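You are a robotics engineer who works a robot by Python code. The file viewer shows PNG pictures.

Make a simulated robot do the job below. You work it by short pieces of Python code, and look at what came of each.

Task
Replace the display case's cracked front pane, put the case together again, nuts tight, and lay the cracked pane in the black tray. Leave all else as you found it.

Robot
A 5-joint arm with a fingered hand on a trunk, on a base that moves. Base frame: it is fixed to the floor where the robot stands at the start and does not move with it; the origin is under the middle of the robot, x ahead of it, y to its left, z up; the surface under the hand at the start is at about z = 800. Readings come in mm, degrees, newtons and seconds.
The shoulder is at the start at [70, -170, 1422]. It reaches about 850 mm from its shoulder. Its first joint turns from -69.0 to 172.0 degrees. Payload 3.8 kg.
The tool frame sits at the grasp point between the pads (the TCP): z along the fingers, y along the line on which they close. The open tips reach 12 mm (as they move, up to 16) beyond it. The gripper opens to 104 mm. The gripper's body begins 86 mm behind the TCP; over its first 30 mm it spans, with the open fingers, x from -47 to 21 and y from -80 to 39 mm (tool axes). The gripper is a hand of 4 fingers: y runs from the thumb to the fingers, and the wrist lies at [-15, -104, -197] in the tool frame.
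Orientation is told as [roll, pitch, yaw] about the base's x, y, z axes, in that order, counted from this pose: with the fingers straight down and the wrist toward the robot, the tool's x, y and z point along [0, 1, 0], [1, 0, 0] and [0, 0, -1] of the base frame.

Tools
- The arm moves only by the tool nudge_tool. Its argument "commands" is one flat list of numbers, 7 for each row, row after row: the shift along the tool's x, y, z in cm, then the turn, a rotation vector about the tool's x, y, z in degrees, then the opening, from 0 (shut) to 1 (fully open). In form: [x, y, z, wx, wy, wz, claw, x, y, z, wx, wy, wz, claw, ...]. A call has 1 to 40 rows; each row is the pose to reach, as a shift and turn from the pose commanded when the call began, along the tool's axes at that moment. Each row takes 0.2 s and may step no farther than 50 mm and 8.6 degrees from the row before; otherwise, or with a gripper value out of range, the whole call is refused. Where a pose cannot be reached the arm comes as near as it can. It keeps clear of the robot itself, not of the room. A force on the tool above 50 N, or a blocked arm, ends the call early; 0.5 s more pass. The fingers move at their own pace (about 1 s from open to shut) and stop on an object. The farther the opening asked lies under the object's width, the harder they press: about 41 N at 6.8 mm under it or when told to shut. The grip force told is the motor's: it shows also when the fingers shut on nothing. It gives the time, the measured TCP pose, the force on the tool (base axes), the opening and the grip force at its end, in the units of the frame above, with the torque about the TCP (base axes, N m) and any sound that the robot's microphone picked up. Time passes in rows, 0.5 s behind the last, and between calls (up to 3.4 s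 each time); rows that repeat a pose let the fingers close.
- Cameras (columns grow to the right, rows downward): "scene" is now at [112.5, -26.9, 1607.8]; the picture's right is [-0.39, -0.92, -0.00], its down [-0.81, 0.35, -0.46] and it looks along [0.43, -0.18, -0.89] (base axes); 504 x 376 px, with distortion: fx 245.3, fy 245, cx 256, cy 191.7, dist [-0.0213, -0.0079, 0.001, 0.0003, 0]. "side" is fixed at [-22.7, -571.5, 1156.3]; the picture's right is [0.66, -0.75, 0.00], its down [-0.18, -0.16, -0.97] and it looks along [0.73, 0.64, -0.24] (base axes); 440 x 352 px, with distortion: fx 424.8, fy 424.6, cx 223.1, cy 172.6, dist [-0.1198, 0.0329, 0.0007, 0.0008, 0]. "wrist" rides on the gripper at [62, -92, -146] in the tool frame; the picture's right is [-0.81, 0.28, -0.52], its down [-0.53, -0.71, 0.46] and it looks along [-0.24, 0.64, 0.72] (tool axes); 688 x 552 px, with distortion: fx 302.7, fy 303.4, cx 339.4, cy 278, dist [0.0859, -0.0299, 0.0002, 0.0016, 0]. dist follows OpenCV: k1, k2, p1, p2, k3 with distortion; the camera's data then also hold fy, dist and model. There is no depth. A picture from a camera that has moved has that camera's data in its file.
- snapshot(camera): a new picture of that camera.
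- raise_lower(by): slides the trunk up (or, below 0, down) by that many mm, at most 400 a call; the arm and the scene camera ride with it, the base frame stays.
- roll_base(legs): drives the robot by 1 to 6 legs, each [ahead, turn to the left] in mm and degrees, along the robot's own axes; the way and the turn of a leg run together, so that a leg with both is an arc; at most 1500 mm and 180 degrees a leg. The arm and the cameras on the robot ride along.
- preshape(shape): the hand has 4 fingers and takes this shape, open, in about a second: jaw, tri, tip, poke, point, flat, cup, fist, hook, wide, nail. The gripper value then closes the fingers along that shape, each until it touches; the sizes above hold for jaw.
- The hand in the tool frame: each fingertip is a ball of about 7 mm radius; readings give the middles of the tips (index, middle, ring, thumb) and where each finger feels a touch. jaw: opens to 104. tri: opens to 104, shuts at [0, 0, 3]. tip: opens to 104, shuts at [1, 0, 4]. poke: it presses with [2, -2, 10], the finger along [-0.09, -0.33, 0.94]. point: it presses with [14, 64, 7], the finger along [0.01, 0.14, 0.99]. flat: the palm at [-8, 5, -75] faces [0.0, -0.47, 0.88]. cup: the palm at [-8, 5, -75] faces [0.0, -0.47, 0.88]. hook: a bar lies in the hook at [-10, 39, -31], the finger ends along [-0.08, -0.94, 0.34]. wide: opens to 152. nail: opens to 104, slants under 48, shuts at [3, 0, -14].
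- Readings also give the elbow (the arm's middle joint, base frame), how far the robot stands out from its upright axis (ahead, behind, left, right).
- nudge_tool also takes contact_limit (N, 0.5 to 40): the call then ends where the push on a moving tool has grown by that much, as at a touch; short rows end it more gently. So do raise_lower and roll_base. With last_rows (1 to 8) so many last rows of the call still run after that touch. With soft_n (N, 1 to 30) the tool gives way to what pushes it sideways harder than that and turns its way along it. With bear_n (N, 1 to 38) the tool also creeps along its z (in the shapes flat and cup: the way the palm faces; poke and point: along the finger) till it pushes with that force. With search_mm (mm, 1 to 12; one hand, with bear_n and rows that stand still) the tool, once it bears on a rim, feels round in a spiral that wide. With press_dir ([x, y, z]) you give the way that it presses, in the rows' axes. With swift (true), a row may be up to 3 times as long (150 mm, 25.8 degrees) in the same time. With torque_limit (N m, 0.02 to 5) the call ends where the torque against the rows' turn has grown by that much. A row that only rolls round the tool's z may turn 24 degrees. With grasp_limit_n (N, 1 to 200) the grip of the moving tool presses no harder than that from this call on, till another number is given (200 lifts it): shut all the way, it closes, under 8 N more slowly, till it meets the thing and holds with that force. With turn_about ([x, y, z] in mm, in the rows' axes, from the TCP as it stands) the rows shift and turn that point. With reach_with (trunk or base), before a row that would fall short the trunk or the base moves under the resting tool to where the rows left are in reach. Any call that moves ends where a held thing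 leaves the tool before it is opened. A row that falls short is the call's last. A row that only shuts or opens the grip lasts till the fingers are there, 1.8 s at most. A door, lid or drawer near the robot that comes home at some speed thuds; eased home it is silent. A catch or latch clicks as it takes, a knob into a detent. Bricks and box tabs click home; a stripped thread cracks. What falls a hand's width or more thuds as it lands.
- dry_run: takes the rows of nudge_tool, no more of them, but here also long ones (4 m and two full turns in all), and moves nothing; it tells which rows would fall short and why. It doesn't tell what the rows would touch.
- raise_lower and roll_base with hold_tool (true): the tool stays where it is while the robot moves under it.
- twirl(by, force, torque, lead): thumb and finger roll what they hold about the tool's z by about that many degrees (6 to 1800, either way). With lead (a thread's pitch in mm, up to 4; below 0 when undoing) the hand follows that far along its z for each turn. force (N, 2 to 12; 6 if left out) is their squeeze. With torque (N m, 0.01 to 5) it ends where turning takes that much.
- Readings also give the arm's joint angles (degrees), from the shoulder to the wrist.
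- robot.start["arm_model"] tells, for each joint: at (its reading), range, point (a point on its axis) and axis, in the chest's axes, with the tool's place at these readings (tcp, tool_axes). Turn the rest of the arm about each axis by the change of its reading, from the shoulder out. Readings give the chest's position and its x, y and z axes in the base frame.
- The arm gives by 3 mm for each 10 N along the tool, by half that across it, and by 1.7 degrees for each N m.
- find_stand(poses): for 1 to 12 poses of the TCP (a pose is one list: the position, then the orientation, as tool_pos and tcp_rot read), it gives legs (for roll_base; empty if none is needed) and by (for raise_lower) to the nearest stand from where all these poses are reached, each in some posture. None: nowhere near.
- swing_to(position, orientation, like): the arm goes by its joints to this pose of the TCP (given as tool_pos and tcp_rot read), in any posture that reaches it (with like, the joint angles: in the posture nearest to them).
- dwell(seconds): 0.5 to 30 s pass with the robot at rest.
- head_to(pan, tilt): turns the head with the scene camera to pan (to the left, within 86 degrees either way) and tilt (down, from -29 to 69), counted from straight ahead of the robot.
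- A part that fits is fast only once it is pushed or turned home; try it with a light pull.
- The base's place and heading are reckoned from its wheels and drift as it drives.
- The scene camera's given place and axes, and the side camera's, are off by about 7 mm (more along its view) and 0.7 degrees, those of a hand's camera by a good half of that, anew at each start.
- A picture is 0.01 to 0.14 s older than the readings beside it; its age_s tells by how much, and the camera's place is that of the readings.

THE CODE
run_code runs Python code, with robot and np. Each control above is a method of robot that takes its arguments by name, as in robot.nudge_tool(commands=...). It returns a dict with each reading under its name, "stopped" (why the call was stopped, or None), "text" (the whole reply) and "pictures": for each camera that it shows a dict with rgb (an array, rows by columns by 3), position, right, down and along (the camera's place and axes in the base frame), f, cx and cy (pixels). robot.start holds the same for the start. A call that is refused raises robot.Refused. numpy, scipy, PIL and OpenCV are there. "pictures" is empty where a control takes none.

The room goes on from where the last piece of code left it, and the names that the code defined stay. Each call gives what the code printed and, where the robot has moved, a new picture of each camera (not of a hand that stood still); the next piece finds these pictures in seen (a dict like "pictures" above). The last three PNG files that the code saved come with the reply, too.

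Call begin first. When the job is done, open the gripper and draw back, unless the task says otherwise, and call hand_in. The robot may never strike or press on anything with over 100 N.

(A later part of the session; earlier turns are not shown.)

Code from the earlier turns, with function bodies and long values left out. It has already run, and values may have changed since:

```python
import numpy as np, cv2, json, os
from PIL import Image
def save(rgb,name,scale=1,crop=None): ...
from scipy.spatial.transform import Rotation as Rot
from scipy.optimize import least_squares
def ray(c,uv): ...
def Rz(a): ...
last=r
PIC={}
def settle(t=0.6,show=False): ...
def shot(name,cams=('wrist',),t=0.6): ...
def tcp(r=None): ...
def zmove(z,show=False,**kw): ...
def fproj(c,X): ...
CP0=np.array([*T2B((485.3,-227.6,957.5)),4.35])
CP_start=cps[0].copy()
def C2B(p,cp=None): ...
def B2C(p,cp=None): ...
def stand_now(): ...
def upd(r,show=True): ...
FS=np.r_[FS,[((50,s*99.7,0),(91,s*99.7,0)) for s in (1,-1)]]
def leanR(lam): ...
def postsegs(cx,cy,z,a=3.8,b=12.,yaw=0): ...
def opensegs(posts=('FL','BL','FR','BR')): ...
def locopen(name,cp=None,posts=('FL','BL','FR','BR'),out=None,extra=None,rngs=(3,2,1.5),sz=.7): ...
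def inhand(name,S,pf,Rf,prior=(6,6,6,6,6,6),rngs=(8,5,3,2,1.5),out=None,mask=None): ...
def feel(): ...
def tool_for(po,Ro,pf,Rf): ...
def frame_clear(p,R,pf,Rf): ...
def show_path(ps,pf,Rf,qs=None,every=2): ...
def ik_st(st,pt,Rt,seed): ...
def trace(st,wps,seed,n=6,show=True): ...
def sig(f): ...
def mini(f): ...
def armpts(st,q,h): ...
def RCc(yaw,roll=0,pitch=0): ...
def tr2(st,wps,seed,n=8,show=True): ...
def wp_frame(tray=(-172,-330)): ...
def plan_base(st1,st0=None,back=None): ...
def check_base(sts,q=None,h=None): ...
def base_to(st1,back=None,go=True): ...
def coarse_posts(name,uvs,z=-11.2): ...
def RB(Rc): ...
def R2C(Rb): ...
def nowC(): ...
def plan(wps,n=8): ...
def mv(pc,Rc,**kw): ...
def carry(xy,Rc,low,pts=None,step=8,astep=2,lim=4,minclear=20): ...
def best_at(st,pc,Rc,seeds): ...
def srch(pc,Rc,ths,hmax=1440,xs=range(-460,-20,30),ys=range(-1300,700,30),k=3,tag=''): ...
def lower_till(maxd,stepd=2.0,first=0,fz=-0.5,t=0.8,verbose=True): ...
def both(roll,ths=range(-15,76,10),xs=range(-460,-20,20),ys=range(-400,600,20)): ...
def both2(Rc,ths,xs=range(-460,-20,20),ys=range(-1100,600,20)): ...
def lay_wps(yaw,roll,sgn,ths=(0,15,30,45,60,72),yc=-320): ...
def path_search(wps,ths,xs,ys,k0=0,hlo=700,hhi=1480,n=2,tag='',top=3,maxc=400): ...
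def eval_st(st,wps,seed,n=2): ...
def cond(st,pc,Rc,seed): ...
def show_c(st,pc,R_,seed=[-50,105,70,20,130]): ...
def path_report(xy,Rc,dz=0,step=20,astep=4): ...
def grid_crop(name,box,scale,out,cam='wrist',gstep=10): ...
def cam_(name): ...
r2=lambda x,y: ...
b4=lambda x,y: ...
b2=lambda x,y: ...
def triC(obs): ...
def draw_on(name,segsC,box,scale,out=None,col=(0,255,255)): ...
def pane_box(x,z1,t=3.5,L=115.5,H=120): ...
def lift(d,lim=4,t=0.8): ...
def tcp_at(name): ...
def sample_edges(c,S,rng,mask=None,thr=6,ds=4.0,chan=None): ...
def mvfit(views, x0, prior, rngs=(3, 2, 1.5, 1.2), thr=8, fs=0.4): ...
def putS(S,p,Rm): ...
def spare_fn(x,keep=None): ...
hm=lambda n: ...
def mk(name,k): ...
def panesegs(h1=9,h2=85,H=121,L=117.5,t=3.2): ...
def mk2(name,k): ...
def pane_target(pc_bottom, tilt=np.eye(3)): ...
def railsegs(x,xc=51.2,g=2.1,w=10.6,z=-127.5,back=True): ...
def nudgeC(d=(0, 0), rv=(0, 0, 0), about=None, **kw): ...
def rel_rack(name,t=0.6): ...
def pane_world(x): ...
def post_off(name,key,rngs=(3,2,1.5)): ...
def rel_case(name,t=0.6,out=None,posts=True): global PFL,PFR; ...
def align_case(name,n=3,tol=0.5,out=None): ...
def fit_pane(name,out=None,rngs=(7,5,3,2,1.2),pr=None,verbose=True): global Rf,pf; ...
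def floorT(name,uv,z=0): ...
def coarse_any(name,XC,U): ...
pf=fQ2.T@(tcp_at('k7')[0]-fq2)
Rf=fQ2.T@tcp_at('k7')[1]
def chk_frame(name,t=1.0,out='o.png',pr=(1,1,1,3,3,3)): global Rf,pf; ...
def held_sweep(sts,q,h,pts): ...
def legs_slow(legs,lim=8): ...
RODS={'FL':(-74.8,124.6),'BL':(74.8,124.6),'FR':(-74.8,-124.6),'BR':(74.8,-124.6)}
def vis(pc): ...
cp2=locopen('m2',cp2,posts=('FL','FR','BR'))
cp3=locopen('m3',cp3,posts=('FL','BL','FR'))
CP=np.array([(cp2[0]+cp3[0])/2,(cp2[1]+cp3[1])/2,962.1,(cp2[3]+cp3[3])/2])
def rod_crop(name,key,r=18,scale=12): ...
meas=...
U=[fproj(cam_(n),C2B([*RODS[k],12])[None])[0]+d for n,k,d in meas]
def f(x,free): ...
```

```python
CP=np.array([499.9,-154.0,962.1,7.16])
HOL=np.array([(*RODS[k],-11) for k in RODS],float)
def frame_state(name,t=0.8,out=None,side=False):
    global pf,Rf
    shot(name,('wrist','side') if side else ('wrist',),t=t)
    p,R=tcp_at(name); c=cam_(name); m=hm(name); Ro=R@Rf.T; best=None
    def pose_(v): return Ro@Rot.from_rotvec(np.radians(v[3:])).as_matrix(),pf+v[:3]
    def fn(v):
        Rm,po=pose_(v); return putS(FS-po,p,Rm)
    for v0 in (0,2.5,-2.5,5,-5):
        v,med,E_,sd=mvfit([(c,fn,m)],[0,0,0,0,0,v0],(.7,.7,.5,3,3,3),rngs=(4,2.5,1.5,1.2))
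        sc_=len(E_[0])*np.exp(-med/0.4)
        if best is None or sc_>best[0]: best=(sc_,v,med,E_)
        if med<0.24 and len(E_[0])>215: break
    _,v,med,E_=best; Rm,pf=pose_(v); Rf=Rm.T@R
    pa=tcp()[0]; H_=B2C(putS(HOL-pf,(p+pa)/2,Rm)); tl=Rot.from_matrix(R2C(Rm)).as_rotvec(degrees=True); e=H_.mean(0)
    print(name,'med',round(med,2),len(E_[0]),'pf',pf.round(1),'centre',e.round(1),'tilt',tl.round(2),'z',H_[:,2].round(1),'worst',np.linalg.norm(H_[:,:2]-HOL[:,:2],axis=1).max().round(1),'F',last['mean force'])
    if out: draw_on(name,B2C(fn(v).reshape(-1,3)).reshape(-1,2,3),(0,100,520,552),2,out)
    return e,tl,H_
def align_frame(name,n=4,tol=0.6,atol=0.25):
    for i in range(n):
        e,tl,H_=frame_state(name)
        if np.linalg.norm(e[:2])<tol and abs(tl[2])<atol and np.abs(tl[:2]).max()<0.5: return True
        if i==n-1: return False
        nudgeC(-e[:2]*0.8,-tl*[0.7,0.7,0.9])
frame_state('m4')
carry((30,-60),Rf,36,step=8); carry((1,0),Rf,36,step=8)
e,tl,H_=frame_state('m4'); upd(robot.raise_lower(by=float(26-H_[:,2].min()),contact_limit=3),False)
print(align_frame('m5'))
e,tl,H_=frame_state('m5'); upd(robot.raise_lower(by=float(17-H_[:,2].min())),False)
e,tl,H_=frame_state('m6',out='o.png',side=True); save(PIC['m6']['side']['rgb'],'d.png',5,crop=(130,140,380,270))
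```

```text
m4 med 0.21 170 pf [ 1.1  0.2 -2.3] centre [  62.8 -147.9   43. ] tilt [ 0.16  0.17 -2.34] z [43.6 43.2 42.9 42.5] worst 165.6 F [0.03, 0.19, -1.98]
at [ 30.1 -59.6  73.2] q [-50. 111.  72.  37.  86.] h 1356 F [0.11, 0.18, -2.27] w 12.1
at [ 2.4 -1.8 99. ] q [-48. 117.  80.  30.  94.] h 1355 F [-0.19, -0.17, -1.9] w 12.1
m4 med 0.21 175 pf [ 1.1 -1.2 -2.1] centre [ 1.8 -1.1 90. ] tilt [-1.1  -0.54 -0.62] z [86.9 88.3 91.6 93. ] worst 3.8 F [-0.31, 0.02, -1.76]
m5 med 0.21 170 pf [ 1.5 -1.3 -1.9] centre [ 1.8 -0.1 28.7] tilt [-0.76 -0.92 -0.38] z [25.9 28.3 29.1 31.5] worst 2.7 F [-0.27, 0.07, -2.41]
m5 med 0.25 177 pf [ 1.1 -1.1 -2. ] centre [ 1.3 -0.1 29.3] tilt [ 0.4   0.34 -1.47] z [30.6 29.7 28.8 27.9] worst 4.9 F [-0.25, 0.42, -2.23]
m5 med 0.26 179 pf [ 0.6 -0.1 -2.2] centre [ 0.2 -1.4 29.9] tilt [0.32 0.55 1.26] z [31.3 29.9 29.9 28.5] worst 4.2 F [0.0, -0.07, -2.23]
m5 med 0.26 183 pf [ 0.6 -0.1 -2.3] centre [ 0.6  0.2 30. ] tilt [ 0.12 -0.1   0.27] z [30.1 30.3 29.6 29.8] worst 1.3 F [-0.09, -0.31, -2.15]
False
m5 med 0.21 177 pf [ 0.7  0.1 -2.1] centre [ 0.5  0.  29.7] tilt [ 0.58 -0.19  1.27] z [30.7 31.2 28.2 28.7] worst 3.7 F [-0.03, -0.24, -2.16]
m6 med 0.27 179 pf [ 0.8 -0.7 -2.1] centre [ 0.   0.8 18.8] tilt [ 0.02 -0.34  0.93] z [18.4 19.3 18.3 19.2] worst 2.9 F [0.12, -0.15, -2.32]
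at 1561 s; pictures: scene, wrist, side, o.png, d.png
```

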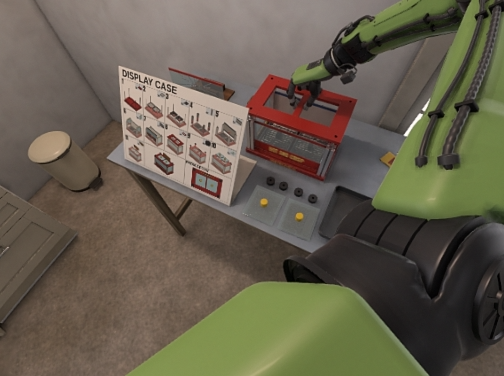

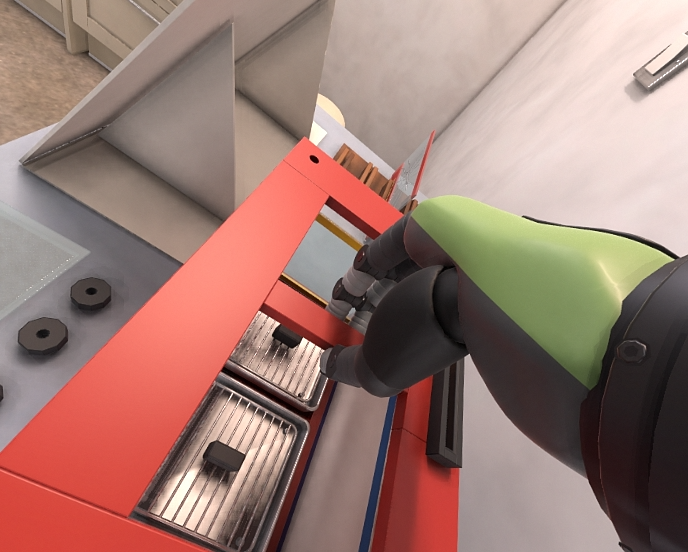

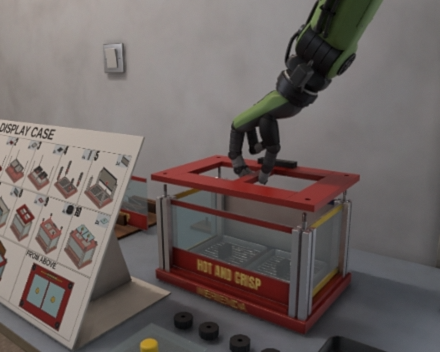

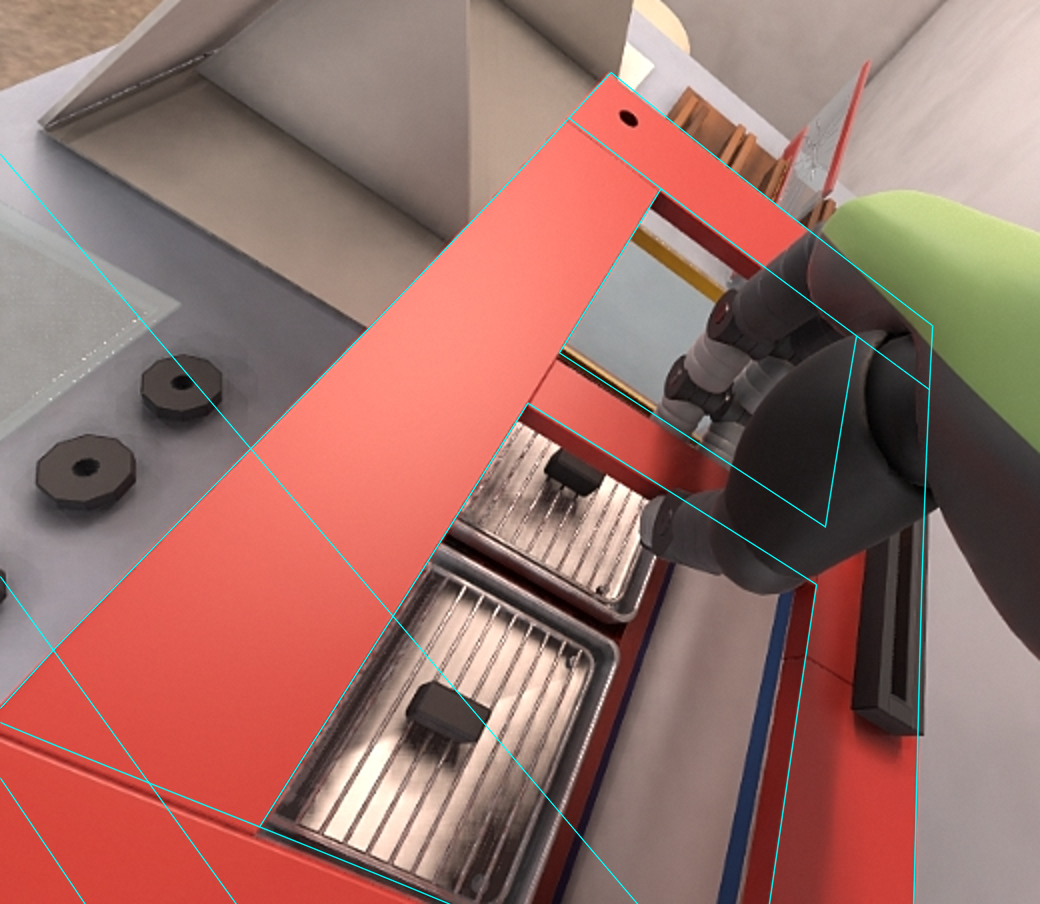

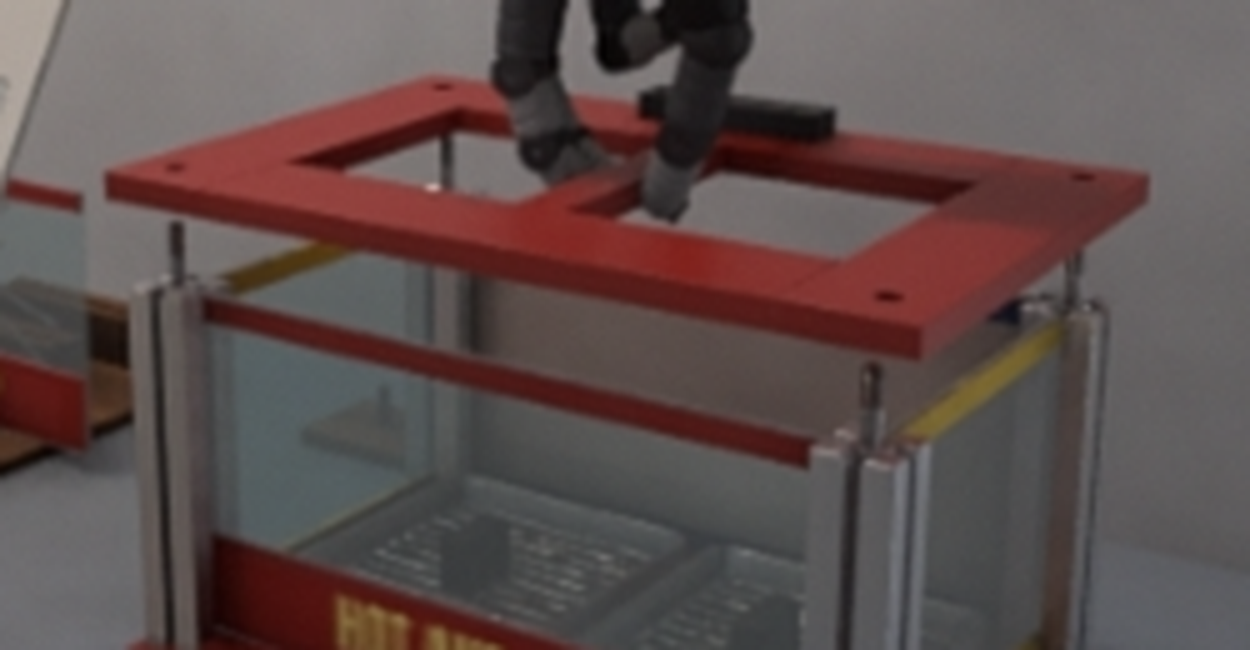

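```python
cs_=PIC['m6']['side']; print({k:v for k,v in cs_.items() if k!='rgb'}); print(CP_start,CP0)
def side_cam(x,rgb=None):
    c=dict(cs_); Rm=np.array([cs_['right'],cs_['down'],cs_['along']],float)
    Rw=Rz(-CP_start[3]); pos=Rw@(np.array(cs_['position'])-CP_start[:3])+x[:3]
    Rm=(Rot.from_rotvec(np.radians(x[3:6])).as_matrix()@Rw@Rm.T).T
    c['position']=pos; c['right'],c['down'],c['along']=Rm
    if rgb is not None: c['rgb']=rgb
    return c
c=side_cam(np.zeros(6)); print(c['position']); print(fproj(c,np.array([[*RODS[k],12] for k in RODS])).round(1))
avg=np.mean([PIC[n]['side']['rgb'].astype(float) for n in ('u1','u2')]+[seen['side']['rgb'].astype(float)]*0,0)
def side_crop(img,u,v,r=14,s=14,pts=None):
    a=np.array(Image.fromarray(np.clip(img*1.6,0,255).astype(np.uint8)).crop((u-r,v-r,u+r,v+r)).resize((2*r*s,2*r*s),Image.BICUBIC))
    for p_ in ([] if pts is None else pts): cv2.circle(a,(int((p_[0]-u+r+.5)*s),int((p_[1]-v+r+.5)*s)),2,(0,255,255),-1)
    return a
uv=fproj(c,np.array([[*RODS[k],12] for k in RODS])); CEN=uv.round().astype(int)
Image.fromarray(np.vstack([np.hstack([side_crop(im,u,v) for u,v in CEN]) for im in (avg,PIC['m6']['side']['rgb'].astype(float))])).save('a.png'); print(CEN)
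```

```text
{'position': array([ -22.7, -571.5, 1156.3]), 'right': array([ 0.66, -0.75,  0.  ]), 'down': array([-0.18, -0.16, -0.97]), 'along': array([ 0.73,  0.64, -0.24]), 'f': 424.8, 'cx': 223.1, 'cy': 172.6, 'fy': 424.6, 'dist': array([-0.12,  0.03,  0.  ,  0.  ,  0.  ]), 'model': 'radial', 'age_s': 0.038}
[ 503.06 -181.93  962.36    4.88] [ 503.61 -183.56  957.5     4.35]
[-557.01 -343.39  193.94]
[[166.7 184.2]
 [221.3 167.5]
 [307.4 214.2]
 [348.3 188.6]]
[[167 184]
 [221 168]
 [307 214]
 [348 189]]
at 1561 s; pictures: a.png
```

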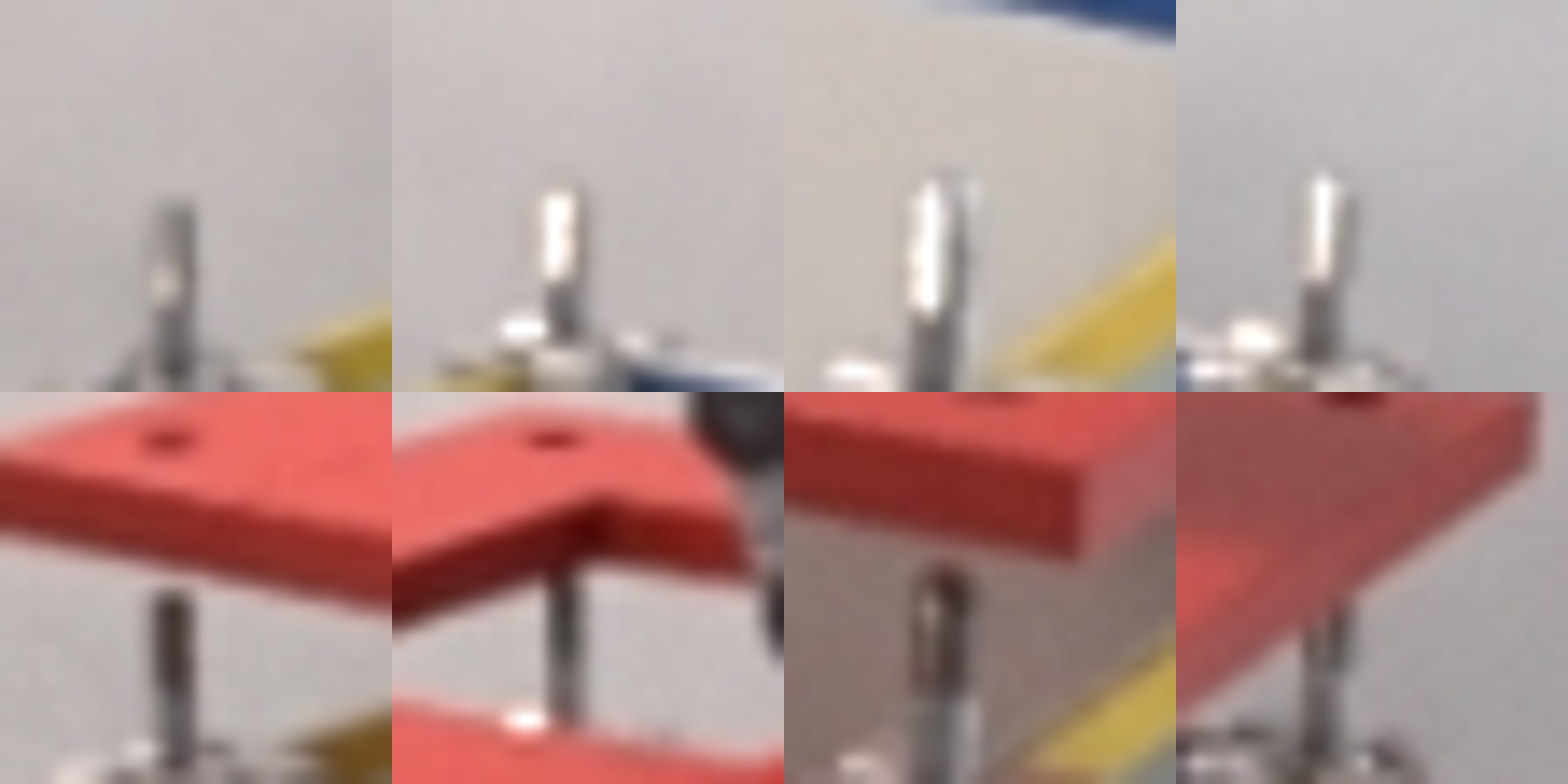

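```python
TIPS=np.array([(165.07,184.3),(218.86,167.2),(303.93,212.9),(344.57,187.4)]); RX=np.array([[*RODS[k],11.5] for k in RODS])
s=least_squares(lambda x:np.r_[(fproj(side_cam(x),RX)-TIPS).ravel()/0.2,x[:3]/7,x[3:]/0.7],np.zeros(6)); SX=s.x; print(SX,s.fun[:8].round(1))
RES=TIPS-fproj(side_cam(SX),RX)
def side_holes(name,H_):
    img=PIC[name]['side']['rgb'].astype(float)[...,0]; c=side_cam(SX); top=H_+[0,0,11]; uv=fproj(c,top)+RES; out=[]
    for (u,v) in uv:
        u0,v0=int(round(u)),int(round(v)); sub=cv2.GaussianBlur(img,(0,0),0.7)[v0-3:v0+4,u0-5:u0+6]; j,i=np.unravel_index(sub.argmin(),sub.shape); u0+=i-5; v0+=j-3
        w_=img[v0-1:v0+2,u0-4:u0+5]; bg=np.linspace(w_[:,0].mean(),w_[:,-1].mean(),9)[None]; w_=np.clip(bg-w_-4,0,None)
        out.append(((w_.sum(0)*np.arange(u0-4,u0+5)).sum()/w_.sum(),(w_.sum(1)*np.arange(v0-1,v0+2)).sum()/w_.sum()))
    out=np.array(out); zt=top[:,2]
    def f(x):
        X=np.c_[(HOL[:,:2]@Rz(x[2])[:2,:2].T+x[:2]),zt+x[3]]; d=fproj(c,X)+RES-out
        return np.r_[d[:,0]/0.15,d[:,1]/0.5,x[3]/1.0]
    s=least_squares(f,np.zeros(4)); sd=np.sqrt(np.diag(np.linalg.inv(s.jac.T@s.jac)))
    r_=np.array(c['right'])[:2]; r_/=np.linalg.norm(r_); n_=np.array([-r_[1],r_[0]])
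    print('   side: xy',s.x[:2].round(1),'yaw',s.x[2].round(2),'dz',s.x[3].round(1),'| across view',(s.x[:2]@r_).round(1),'(wrist',(H_.mean(0)[:2]@r_).round(1),') along',(s.x[:2]@n_).round(1),'(wrist',(H_.mean(0)[:2]@n_).round(1),') res',s.fun[:4].round(1))
    return s.x,r_,n_
for i in range(4):
    e,tl,H_=frame_state('m7',t=0.6,side=True); side_holes('m7',H_)
```

```text
[-5.5  -4.78  2.02  0.21  0.27 -0.36] [-0.6 -0.3  0.6  0.3  0.3  0.2 -0.3 -0.2]
m7 med 0.23 176 pf [ 0.8 -0.1 -2.2] centre [ 0.   0.2 18.8] tilt [ 0.05 -0.54  0.67] z [18.2 19.6 18.  19.4] worst 1.8 F [0.09, 0.04, -2.5]
   side: xy [-14.3  -9. ] yaw -0.48 dz 2.4 | across view -1.1 (wrist -0.1 ) along -16.8 (wrist 0.1 ) res [ 16.1 -21.   -8.6  12.6]
m7 med 0.22 176 pf [ 0.8 -0.1 -2.2] centre [ 0.   0.2 18.8] tilt [ 0.03 -0.55  0.67] z [18.2 19.6 18.  19.5] worst 1.8 F [-0.05, -0.03, -2.33]
   side: xy [-13.4  -8.4] yaw -0.46 dz 2.2 | across view -1.0 (wrist -0.1 ) along -15.8 (wrist 0.1 ) res [ 15.7 -20.6  -8.4  12.3]
m7 med 0.22 175 pf [ 0.8 -0.1 -2.2] centre [ 0.   0.2 18.9] tilt [ 0.01 -0.52  0.67] z [18.2 19.6 18.2 19.6] worst 1.9 F [0.21, 0.08, -2.06]
   side: xy [-14.   -8.7] yaw -0.5 dz 2.3 | across view -1.1 (wrist -0.1 ) along -16.5 (wrist 0.2 ) res [ 16.1 -21.1  -8.6  12.7]
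m7 med 0.23 176 pf [ 0.8 -0.1 -2.2] centre [ 0.   0.2 18.9] tilt [ 0.01 -0.53  0.67] z [18.2 19.6 18.2 19.6] worst 1.9 F [0.17, 0.22, -2.38]
   side: xy [-14.7  -7.8] yaw 0.44 dz 3.6 | across view -2.3 (wrist -0.2 ) along -16.5 (wrist 0.2 ) res [  8.3 -10.6  -4.2   6. ]
at 1563 s; pictures: scene, wrist, side
```

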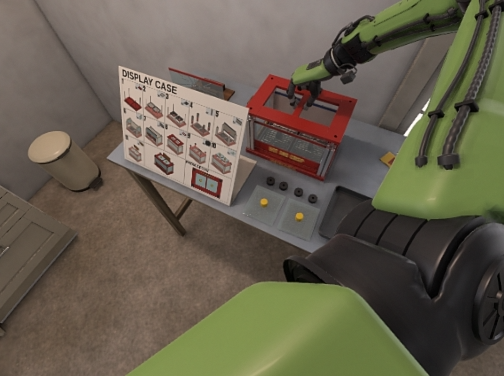

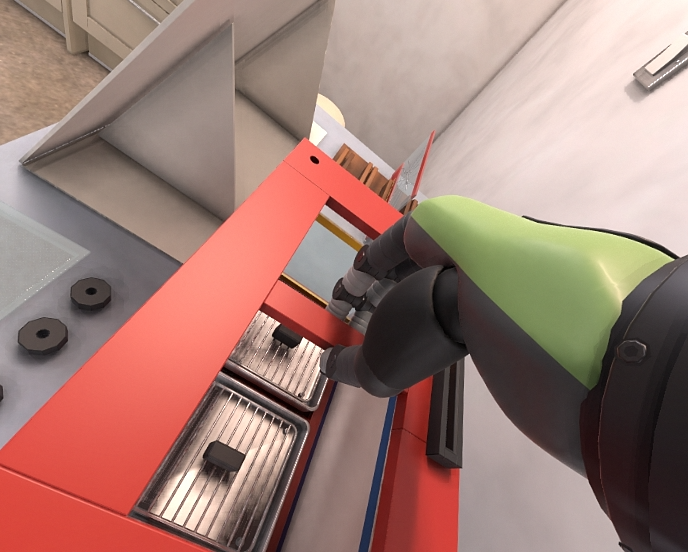

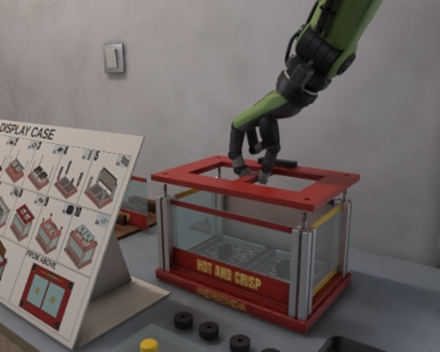

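```python
def side_holes(name,H_,out_=None):
    rgb=PIC[name]['side']['rgb'].astype(float); img=rgb[...,0]; c=side_cam(SX); top=H_+[0,0,11]; uv=fproj(c,top)+RES; out=[]
    g=cv2.GaussianBlur(img,(0,0),0.6); dog=g-(np.roll(g,4,1)+np.roll(g,-4,1))/2
    for (u,v) in uv:
        u0,v0=int(round(u)),int(round(v)); sub=dog[v0-2:v0+3,u0-3:u0+4]; j,i=np.unravel_index(sub.argmin(),sub.shape); u0+=i-3; v0+=j-2
        w_=img[v0-1:v0+2,u0-4:u0+5]; bg=w_[:,:1]+(w_[:,-1:]-w_[:,:1])*np.linspace(0,1,9)[None]; w_=np.clip(bg-w_-5,0,None)
        out.append(((w_.sum(0)*np.arange(u0-4,u0+5)).sum()/w_.sum(),(w_.sum(1)*np.arange(v0-1,v0+2)).sum()/w_.sum()))
    out=np.array(out); zt=top[:,2]
    def f(x):
        X=np.c_[(HOL[:,:2]@Rz(x[2])[:2,:2].T+x[:2]),zt+x[3]]; d=fproj(c,X)+RES-out
        return np.r_[d[:,0]/0.15,d[:,1]/0.5,x[3]/1.0]
    s=least_squares(f,np.zeros(4))
    r_=np.array(c['right'])[:2]; r_=r_/np.linalg.norm(r_); n_=np.array([-r_[1],r_[0]])
    print('   side: xy',s.x[:2].round(1),'yaw',s.x[2].round(2),'dz',s.x[3].round(1),'| across view',(s.x[:2]@r_).round(1),'(wrist',(H_.mean(0)[:2]@r_).round(1),') along',(s.x[:2]@n_).round(1),'(wrist',(H_.mean(0)[:2]@n_).round(1),') res',s.fun[:8].round(1))
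    if out_: Image.fromarray(np.hstack([side_crop(rgb,int(round(a[0])),int(round(a[1])),pts=[a]) for a in out])).save(out_); print((out-uv).round(2))
    return s.x,r_,n_
side_holes('m7',H_,'a.png')
```

```text
side: xy [-0.3 -1.3] yaw 0.71 dz 1.4 | across view 0.9 (wrist -0.2 ) along -1.0 (wrist 0.2 ) res [ 0.6 -0.5 -0.2  0.  -0.  -0.2  0.6  0.5]
[[ 0.43 -0.66]
 [ 0.57 -0.51]
 [ 1.11 -1.08]
 [ 0.9  -0.98]]
at 1563 s; pictures: a.png
```

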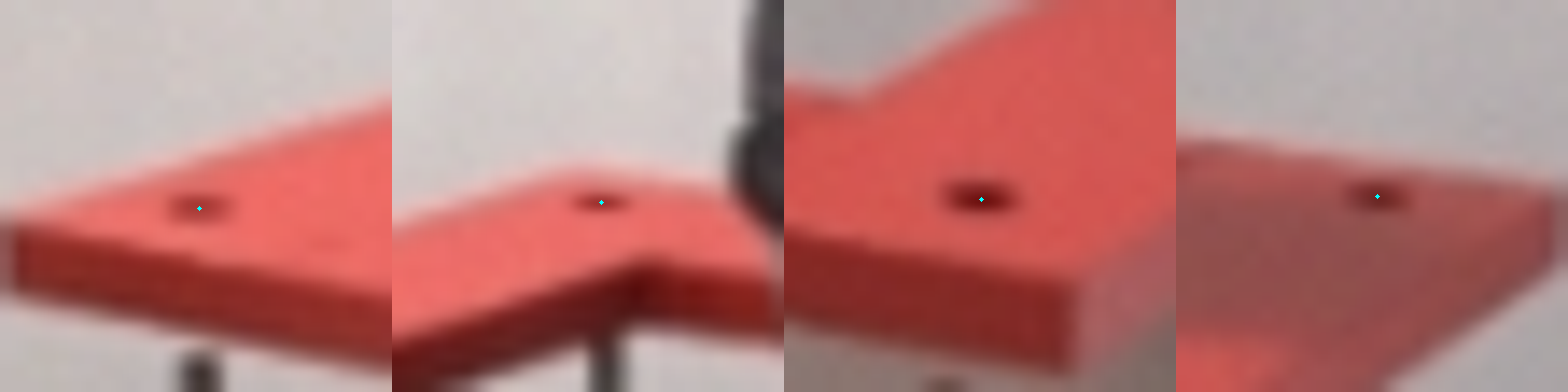

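```python
def both_state(name):
    e,tl,H_=frame_state(name,t=0.6,side=True); sx,r_,n_=side_holes(name,H_)
    exy=r_*(0.8*(sx[:2]@r_)+0.2*(e[:2]@r_))+n_*(0.4*(sx[:2]@n_)+0.6*(e[:2]@n_)); yaw=0.6*sx[2]+0.4*tl[2]
    w=np.linalg.norm(HOL[:,:2]@Rz(yaw)[:2,:2].T+exy-HOL[:,:2],axis=1).max(); gap=H_[:,2]+sx[3]-11.5
    print('   => xy',exy.round(1),'yaw',round(yaw,2),'worst',round(w,1),'gap',gap.round(1)); return exy,yaw,tl,w,gap
exy,yaw,tl,w,gap=both_state('m8')
nudgeC(-exy*0.8,(-tl[0]*.7,-tl[1]*.7,-yaw*0.9))
exy,yaw,tl,w,gap=both_state('m8')
upd(robot.raise_lower(by=float(3-gap.min())),False)
for i in range(5):
    exy,yaw,tl,w,gap=both_state('m8')
    if w<1.25: break
    nudgeC(-exy*0.7,(-tl[0]*.5,-tl[1]*.5,-yaw*0.8))
if w<1.25:
    upd(robot.raise_lower(by=-float(gap.max()+2.5)),False); exy,yaw,tl,w,gap=both_state('m9')
    save(PIC['m9']['side']['rgb'],'d.png',5,crop=(130,140,380,270))
```

```text
m8 med 0.23 177 pf [ 0.8 -0.1 -2.2] centre [ 0.1  0.2 18.9] tilt [ 0.02 -0.52  0.66] z [18.3 19.6 18.2 19.6] worst 1.8 F [0.23, -0.2, -2.33]
   side: xy [-0.4 -1.5] yaw 0.66 dz 1.5 | across view 1.0 (wrist -0.1 ) along -1.2 (wrist 0.1 ) res [ 0.9 -1.  -0.4  0.4 -0.1 -0.3  0.7  0.7]
   => xy [ 0.1 -0.9] yaw 0.66 worst 2.3 gap [8.3 9.6 8.2 9.6]
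m8 med 0.26 180 pf [ 0.8 -0.2 -2.3] centre [ 0.1  0.9 19.1] tilt [-0.47  0.19 -0.06] z [18.3 17.8 20.3 19.8] worst 1.0 F [-0.23, 0.23, -2.03]
   side: xy [-0.9 -0.9] yaw -0.01 dz 1.6 | across view 0.2 (wrist -0.6 ) along -1.3 (wrist 0.6 ) res [ 0.6 -0.5 -0.2  0.2  0.2  0.8 -0.4  0.9]
   => xy [-0.1 -0.1] yaw -0.03 worst 0.2 gap [ 8.4  8.  10.5 10. ]
m8 med 0.27 184 pf [ 0.7 -0.1 -2.2] centre [-0.6  2.3 13.9] tilt [-0.39  0.07 -0.05] z [13.1 13.  14.8 14.7] worst 2.5 F [0.04, -0.25, -2.24]
   side: xy [-1.3 -0.4] yaw 0.01 dz 2.0 | across view -0.5 (wrist -2.2 ) along -1.3 (wrist 0.8 ) res [ 0.2  0.2  0.1 -0.5  0.1  0.3  0.4  0.7]
   => xy [-0.5  0.6] yaw -0.02 worst 0.9 gap [3.7 3.5 5.4 5.2]
m9 med 0.19 176 pf [ 0.9 -0.  -2.2] centre [0.3 0.9 6.9] tilt [-0.28 -0.18 -0.63] z [6.  6.5 7.2 7.7] worst 2.4 F [0.08, 0.24, -1.75]
   side: xy [-1.4 -0.6] yaw -0.49 dz 1.3 | across view -0.3 (wrist -0.5 ) along -1.4 (wrist 0.8 ) res [ 0.9 -0.9 -0.3  0.3 -0.1 -0.3  0.4  0.8]
   => xy [-0.3  0.2] yaw -0.55 worst 1.8 gap [-4.2 -3.8 -3.  -2.5]
at 1569 s; pictures: scene, wrist, side, d.png
```

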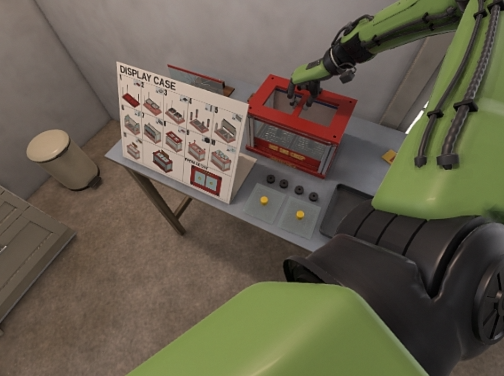

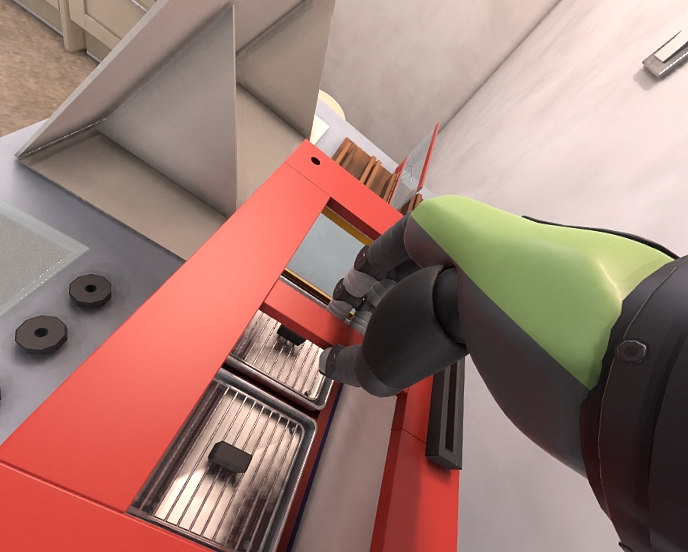

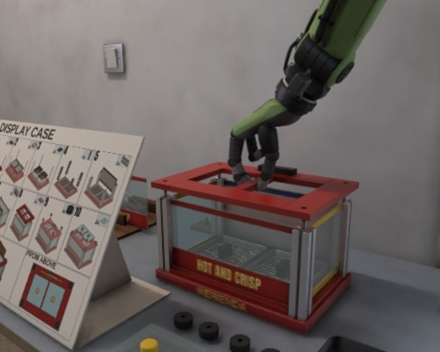

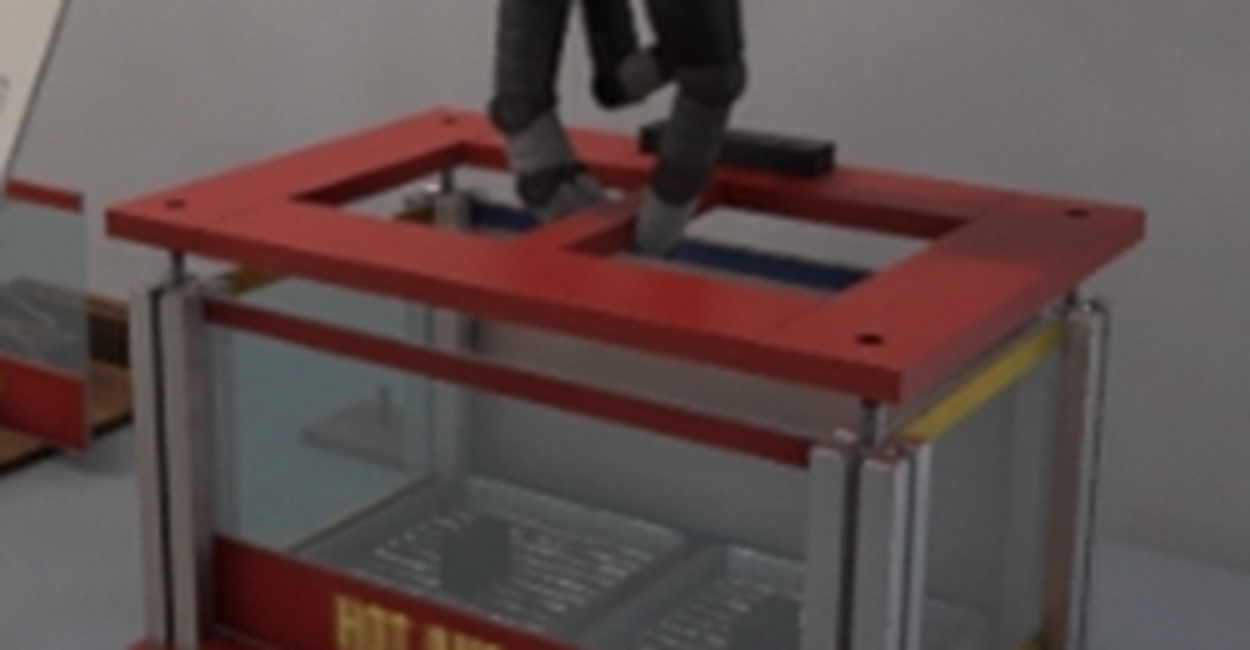

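```python
for i in range(9):
    upd(robot.raise_lower(by=-2.5),False); e,tl,H_=frame_state('m10',t=0.7,side=True)
    if last['mean force'][2]>0.0 or np.ptp(H_[:,2])>4.5 or H_[:,2].max()<-10.5: break
save(PIC['m10']['side']['rgb'],'d.png',5,crop=(130,140,380,270))
```

```text
m10 med 0.22 175 pf [ 0.9  0.1 -2. ] centre [-0.9  1.1  2.8] tilt [-0.07 -0.51 -0.4 ] z [2.  3.3 2.3 3.6] worst 2.4 F [-0.01, 0.19, -1.94]
m10 med 0.21 176 pf [ 0.7 -0.  -2. ] centre [-0.3  1.2  0.9] tilt [-0.48 -0.77 -0.43] z [-1.2  0.8  0.9  2.9] worst 2.2 F [-0.09, -0.03, -2.35]
m10 med 0.19 170 pf [ 0.8 -1.2 -1.8] centre [-0.8  2.3 -2. ] tilt [-0.7  -0.87 -0.47] z [-4.6 -2.4 -1.6  0.7] worst 3.5 F [-0.12, -0.02, -2.09]
at 1573 s; pictures: scene, wrist, side, d.png
```

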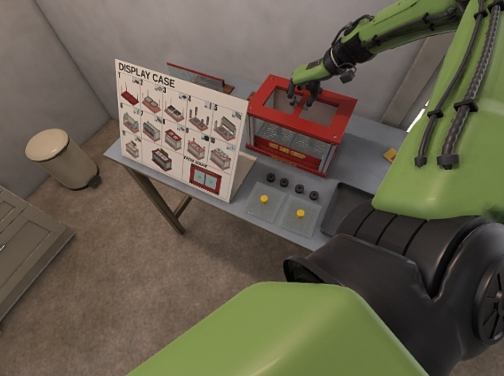

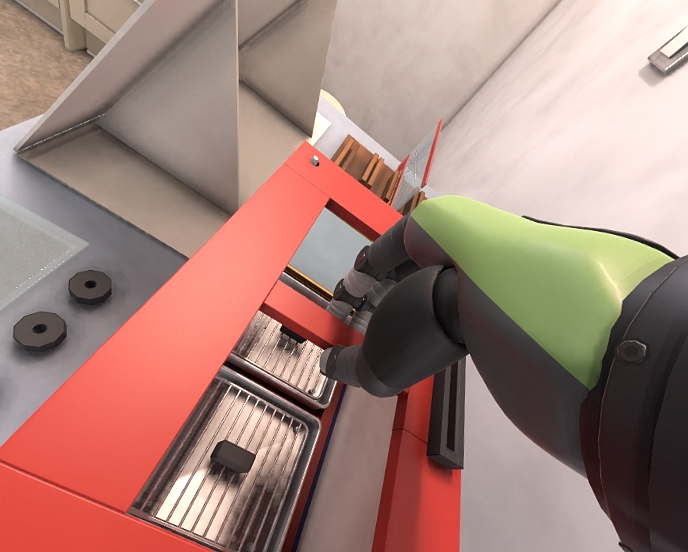

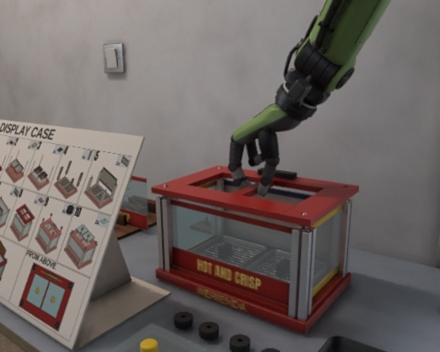

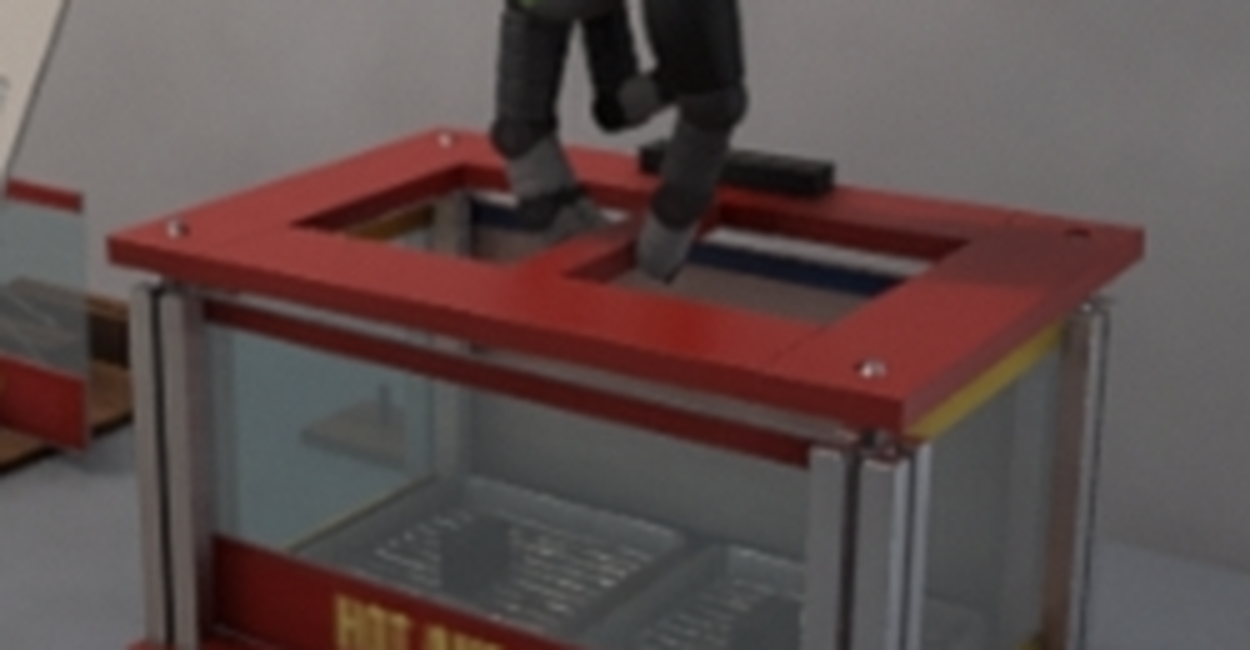

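```python
nudgeC((0,0),(0.4,0.5,0))
for i in range(9):
    upd(robot.raise_lower(by=-2.0),False); e,tl,H_=frame_state('m10',t=0.7,side=True)
    if last['mean force'][2]>0.3 or np.ptp(H_[:,2])>7: break
save(PIC['m10']['side']['rgb'],'d.png',5,crop=(130,140,380,270))
```

```text
m10 med 0.23 173 pf [ 0.7 -0.  -1.9] centre [ 0.1  0.8 -4.5] tilt [-0.08 -0.63 -0.24] z [-5.5 -3.9 -5.2 -3.6] worst 1.3 F [0.06, 0.08, -2.21]
m10 med 0.22 181 pf [ 0.7  0.1 -2.1] centre [-0.   1.6 -6.4] tilt [ 0.32 -0.   -0.03] z [-5.7 -5.7 -7.1 -7. ] worst 1.6 F [-0.33, 0.16, -2.31]
m10 med 0.16 167 pf [ 0.5  0.2 -3.4] centre [-0.1  1.  -6.7] tilt [0.51 0.1  0.45] z [-5.5 -5.7 -7.7 -7.9] worst 1.9 F [-0.08, 0.36, -2.12]
m10 med 0.23 177 pf [ 0.8  0.3 -2.2] centre [-0.9  1.2 -9.8] tilt [0.53 0.44 0.36] z [ -8.1  -9.2 -10.4 -11.6] worst 2.4 F [-0.32, 0.23, -2.15]
m10 med 0.21 178 pf [ 0.8  0.3 -2.2] centre [ -0.5   1.  -11.8] tilt [0.3  0.2  0.26] z [-10.9 -11.4 -12.2 -12.7] worst 1.7 F [-0.12, 0.18, -1.87]
m10 med 0.21 174 pf [ 1.1  0.4 -2.4] centre [ -0.5   1.2 -12. ] tilt [0.13 0.18 0.23] z [-11.5 -11.9 -12.  -12.5] worst 1.8 F [-0.31, 0.05, 0.09]
m10 med 0.23 177 pf [ 1.1  0.7 -3.1] centre [ -0.4   1.  -12. ] tilt [0.1  0.16 0.3 ] z [-11.6 -12.  -12.  -12.5] worst 1.7 F [-0.16, -1.65, 5.35]
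at 1585 s; pictures: scene, wrist, side, d.png
```

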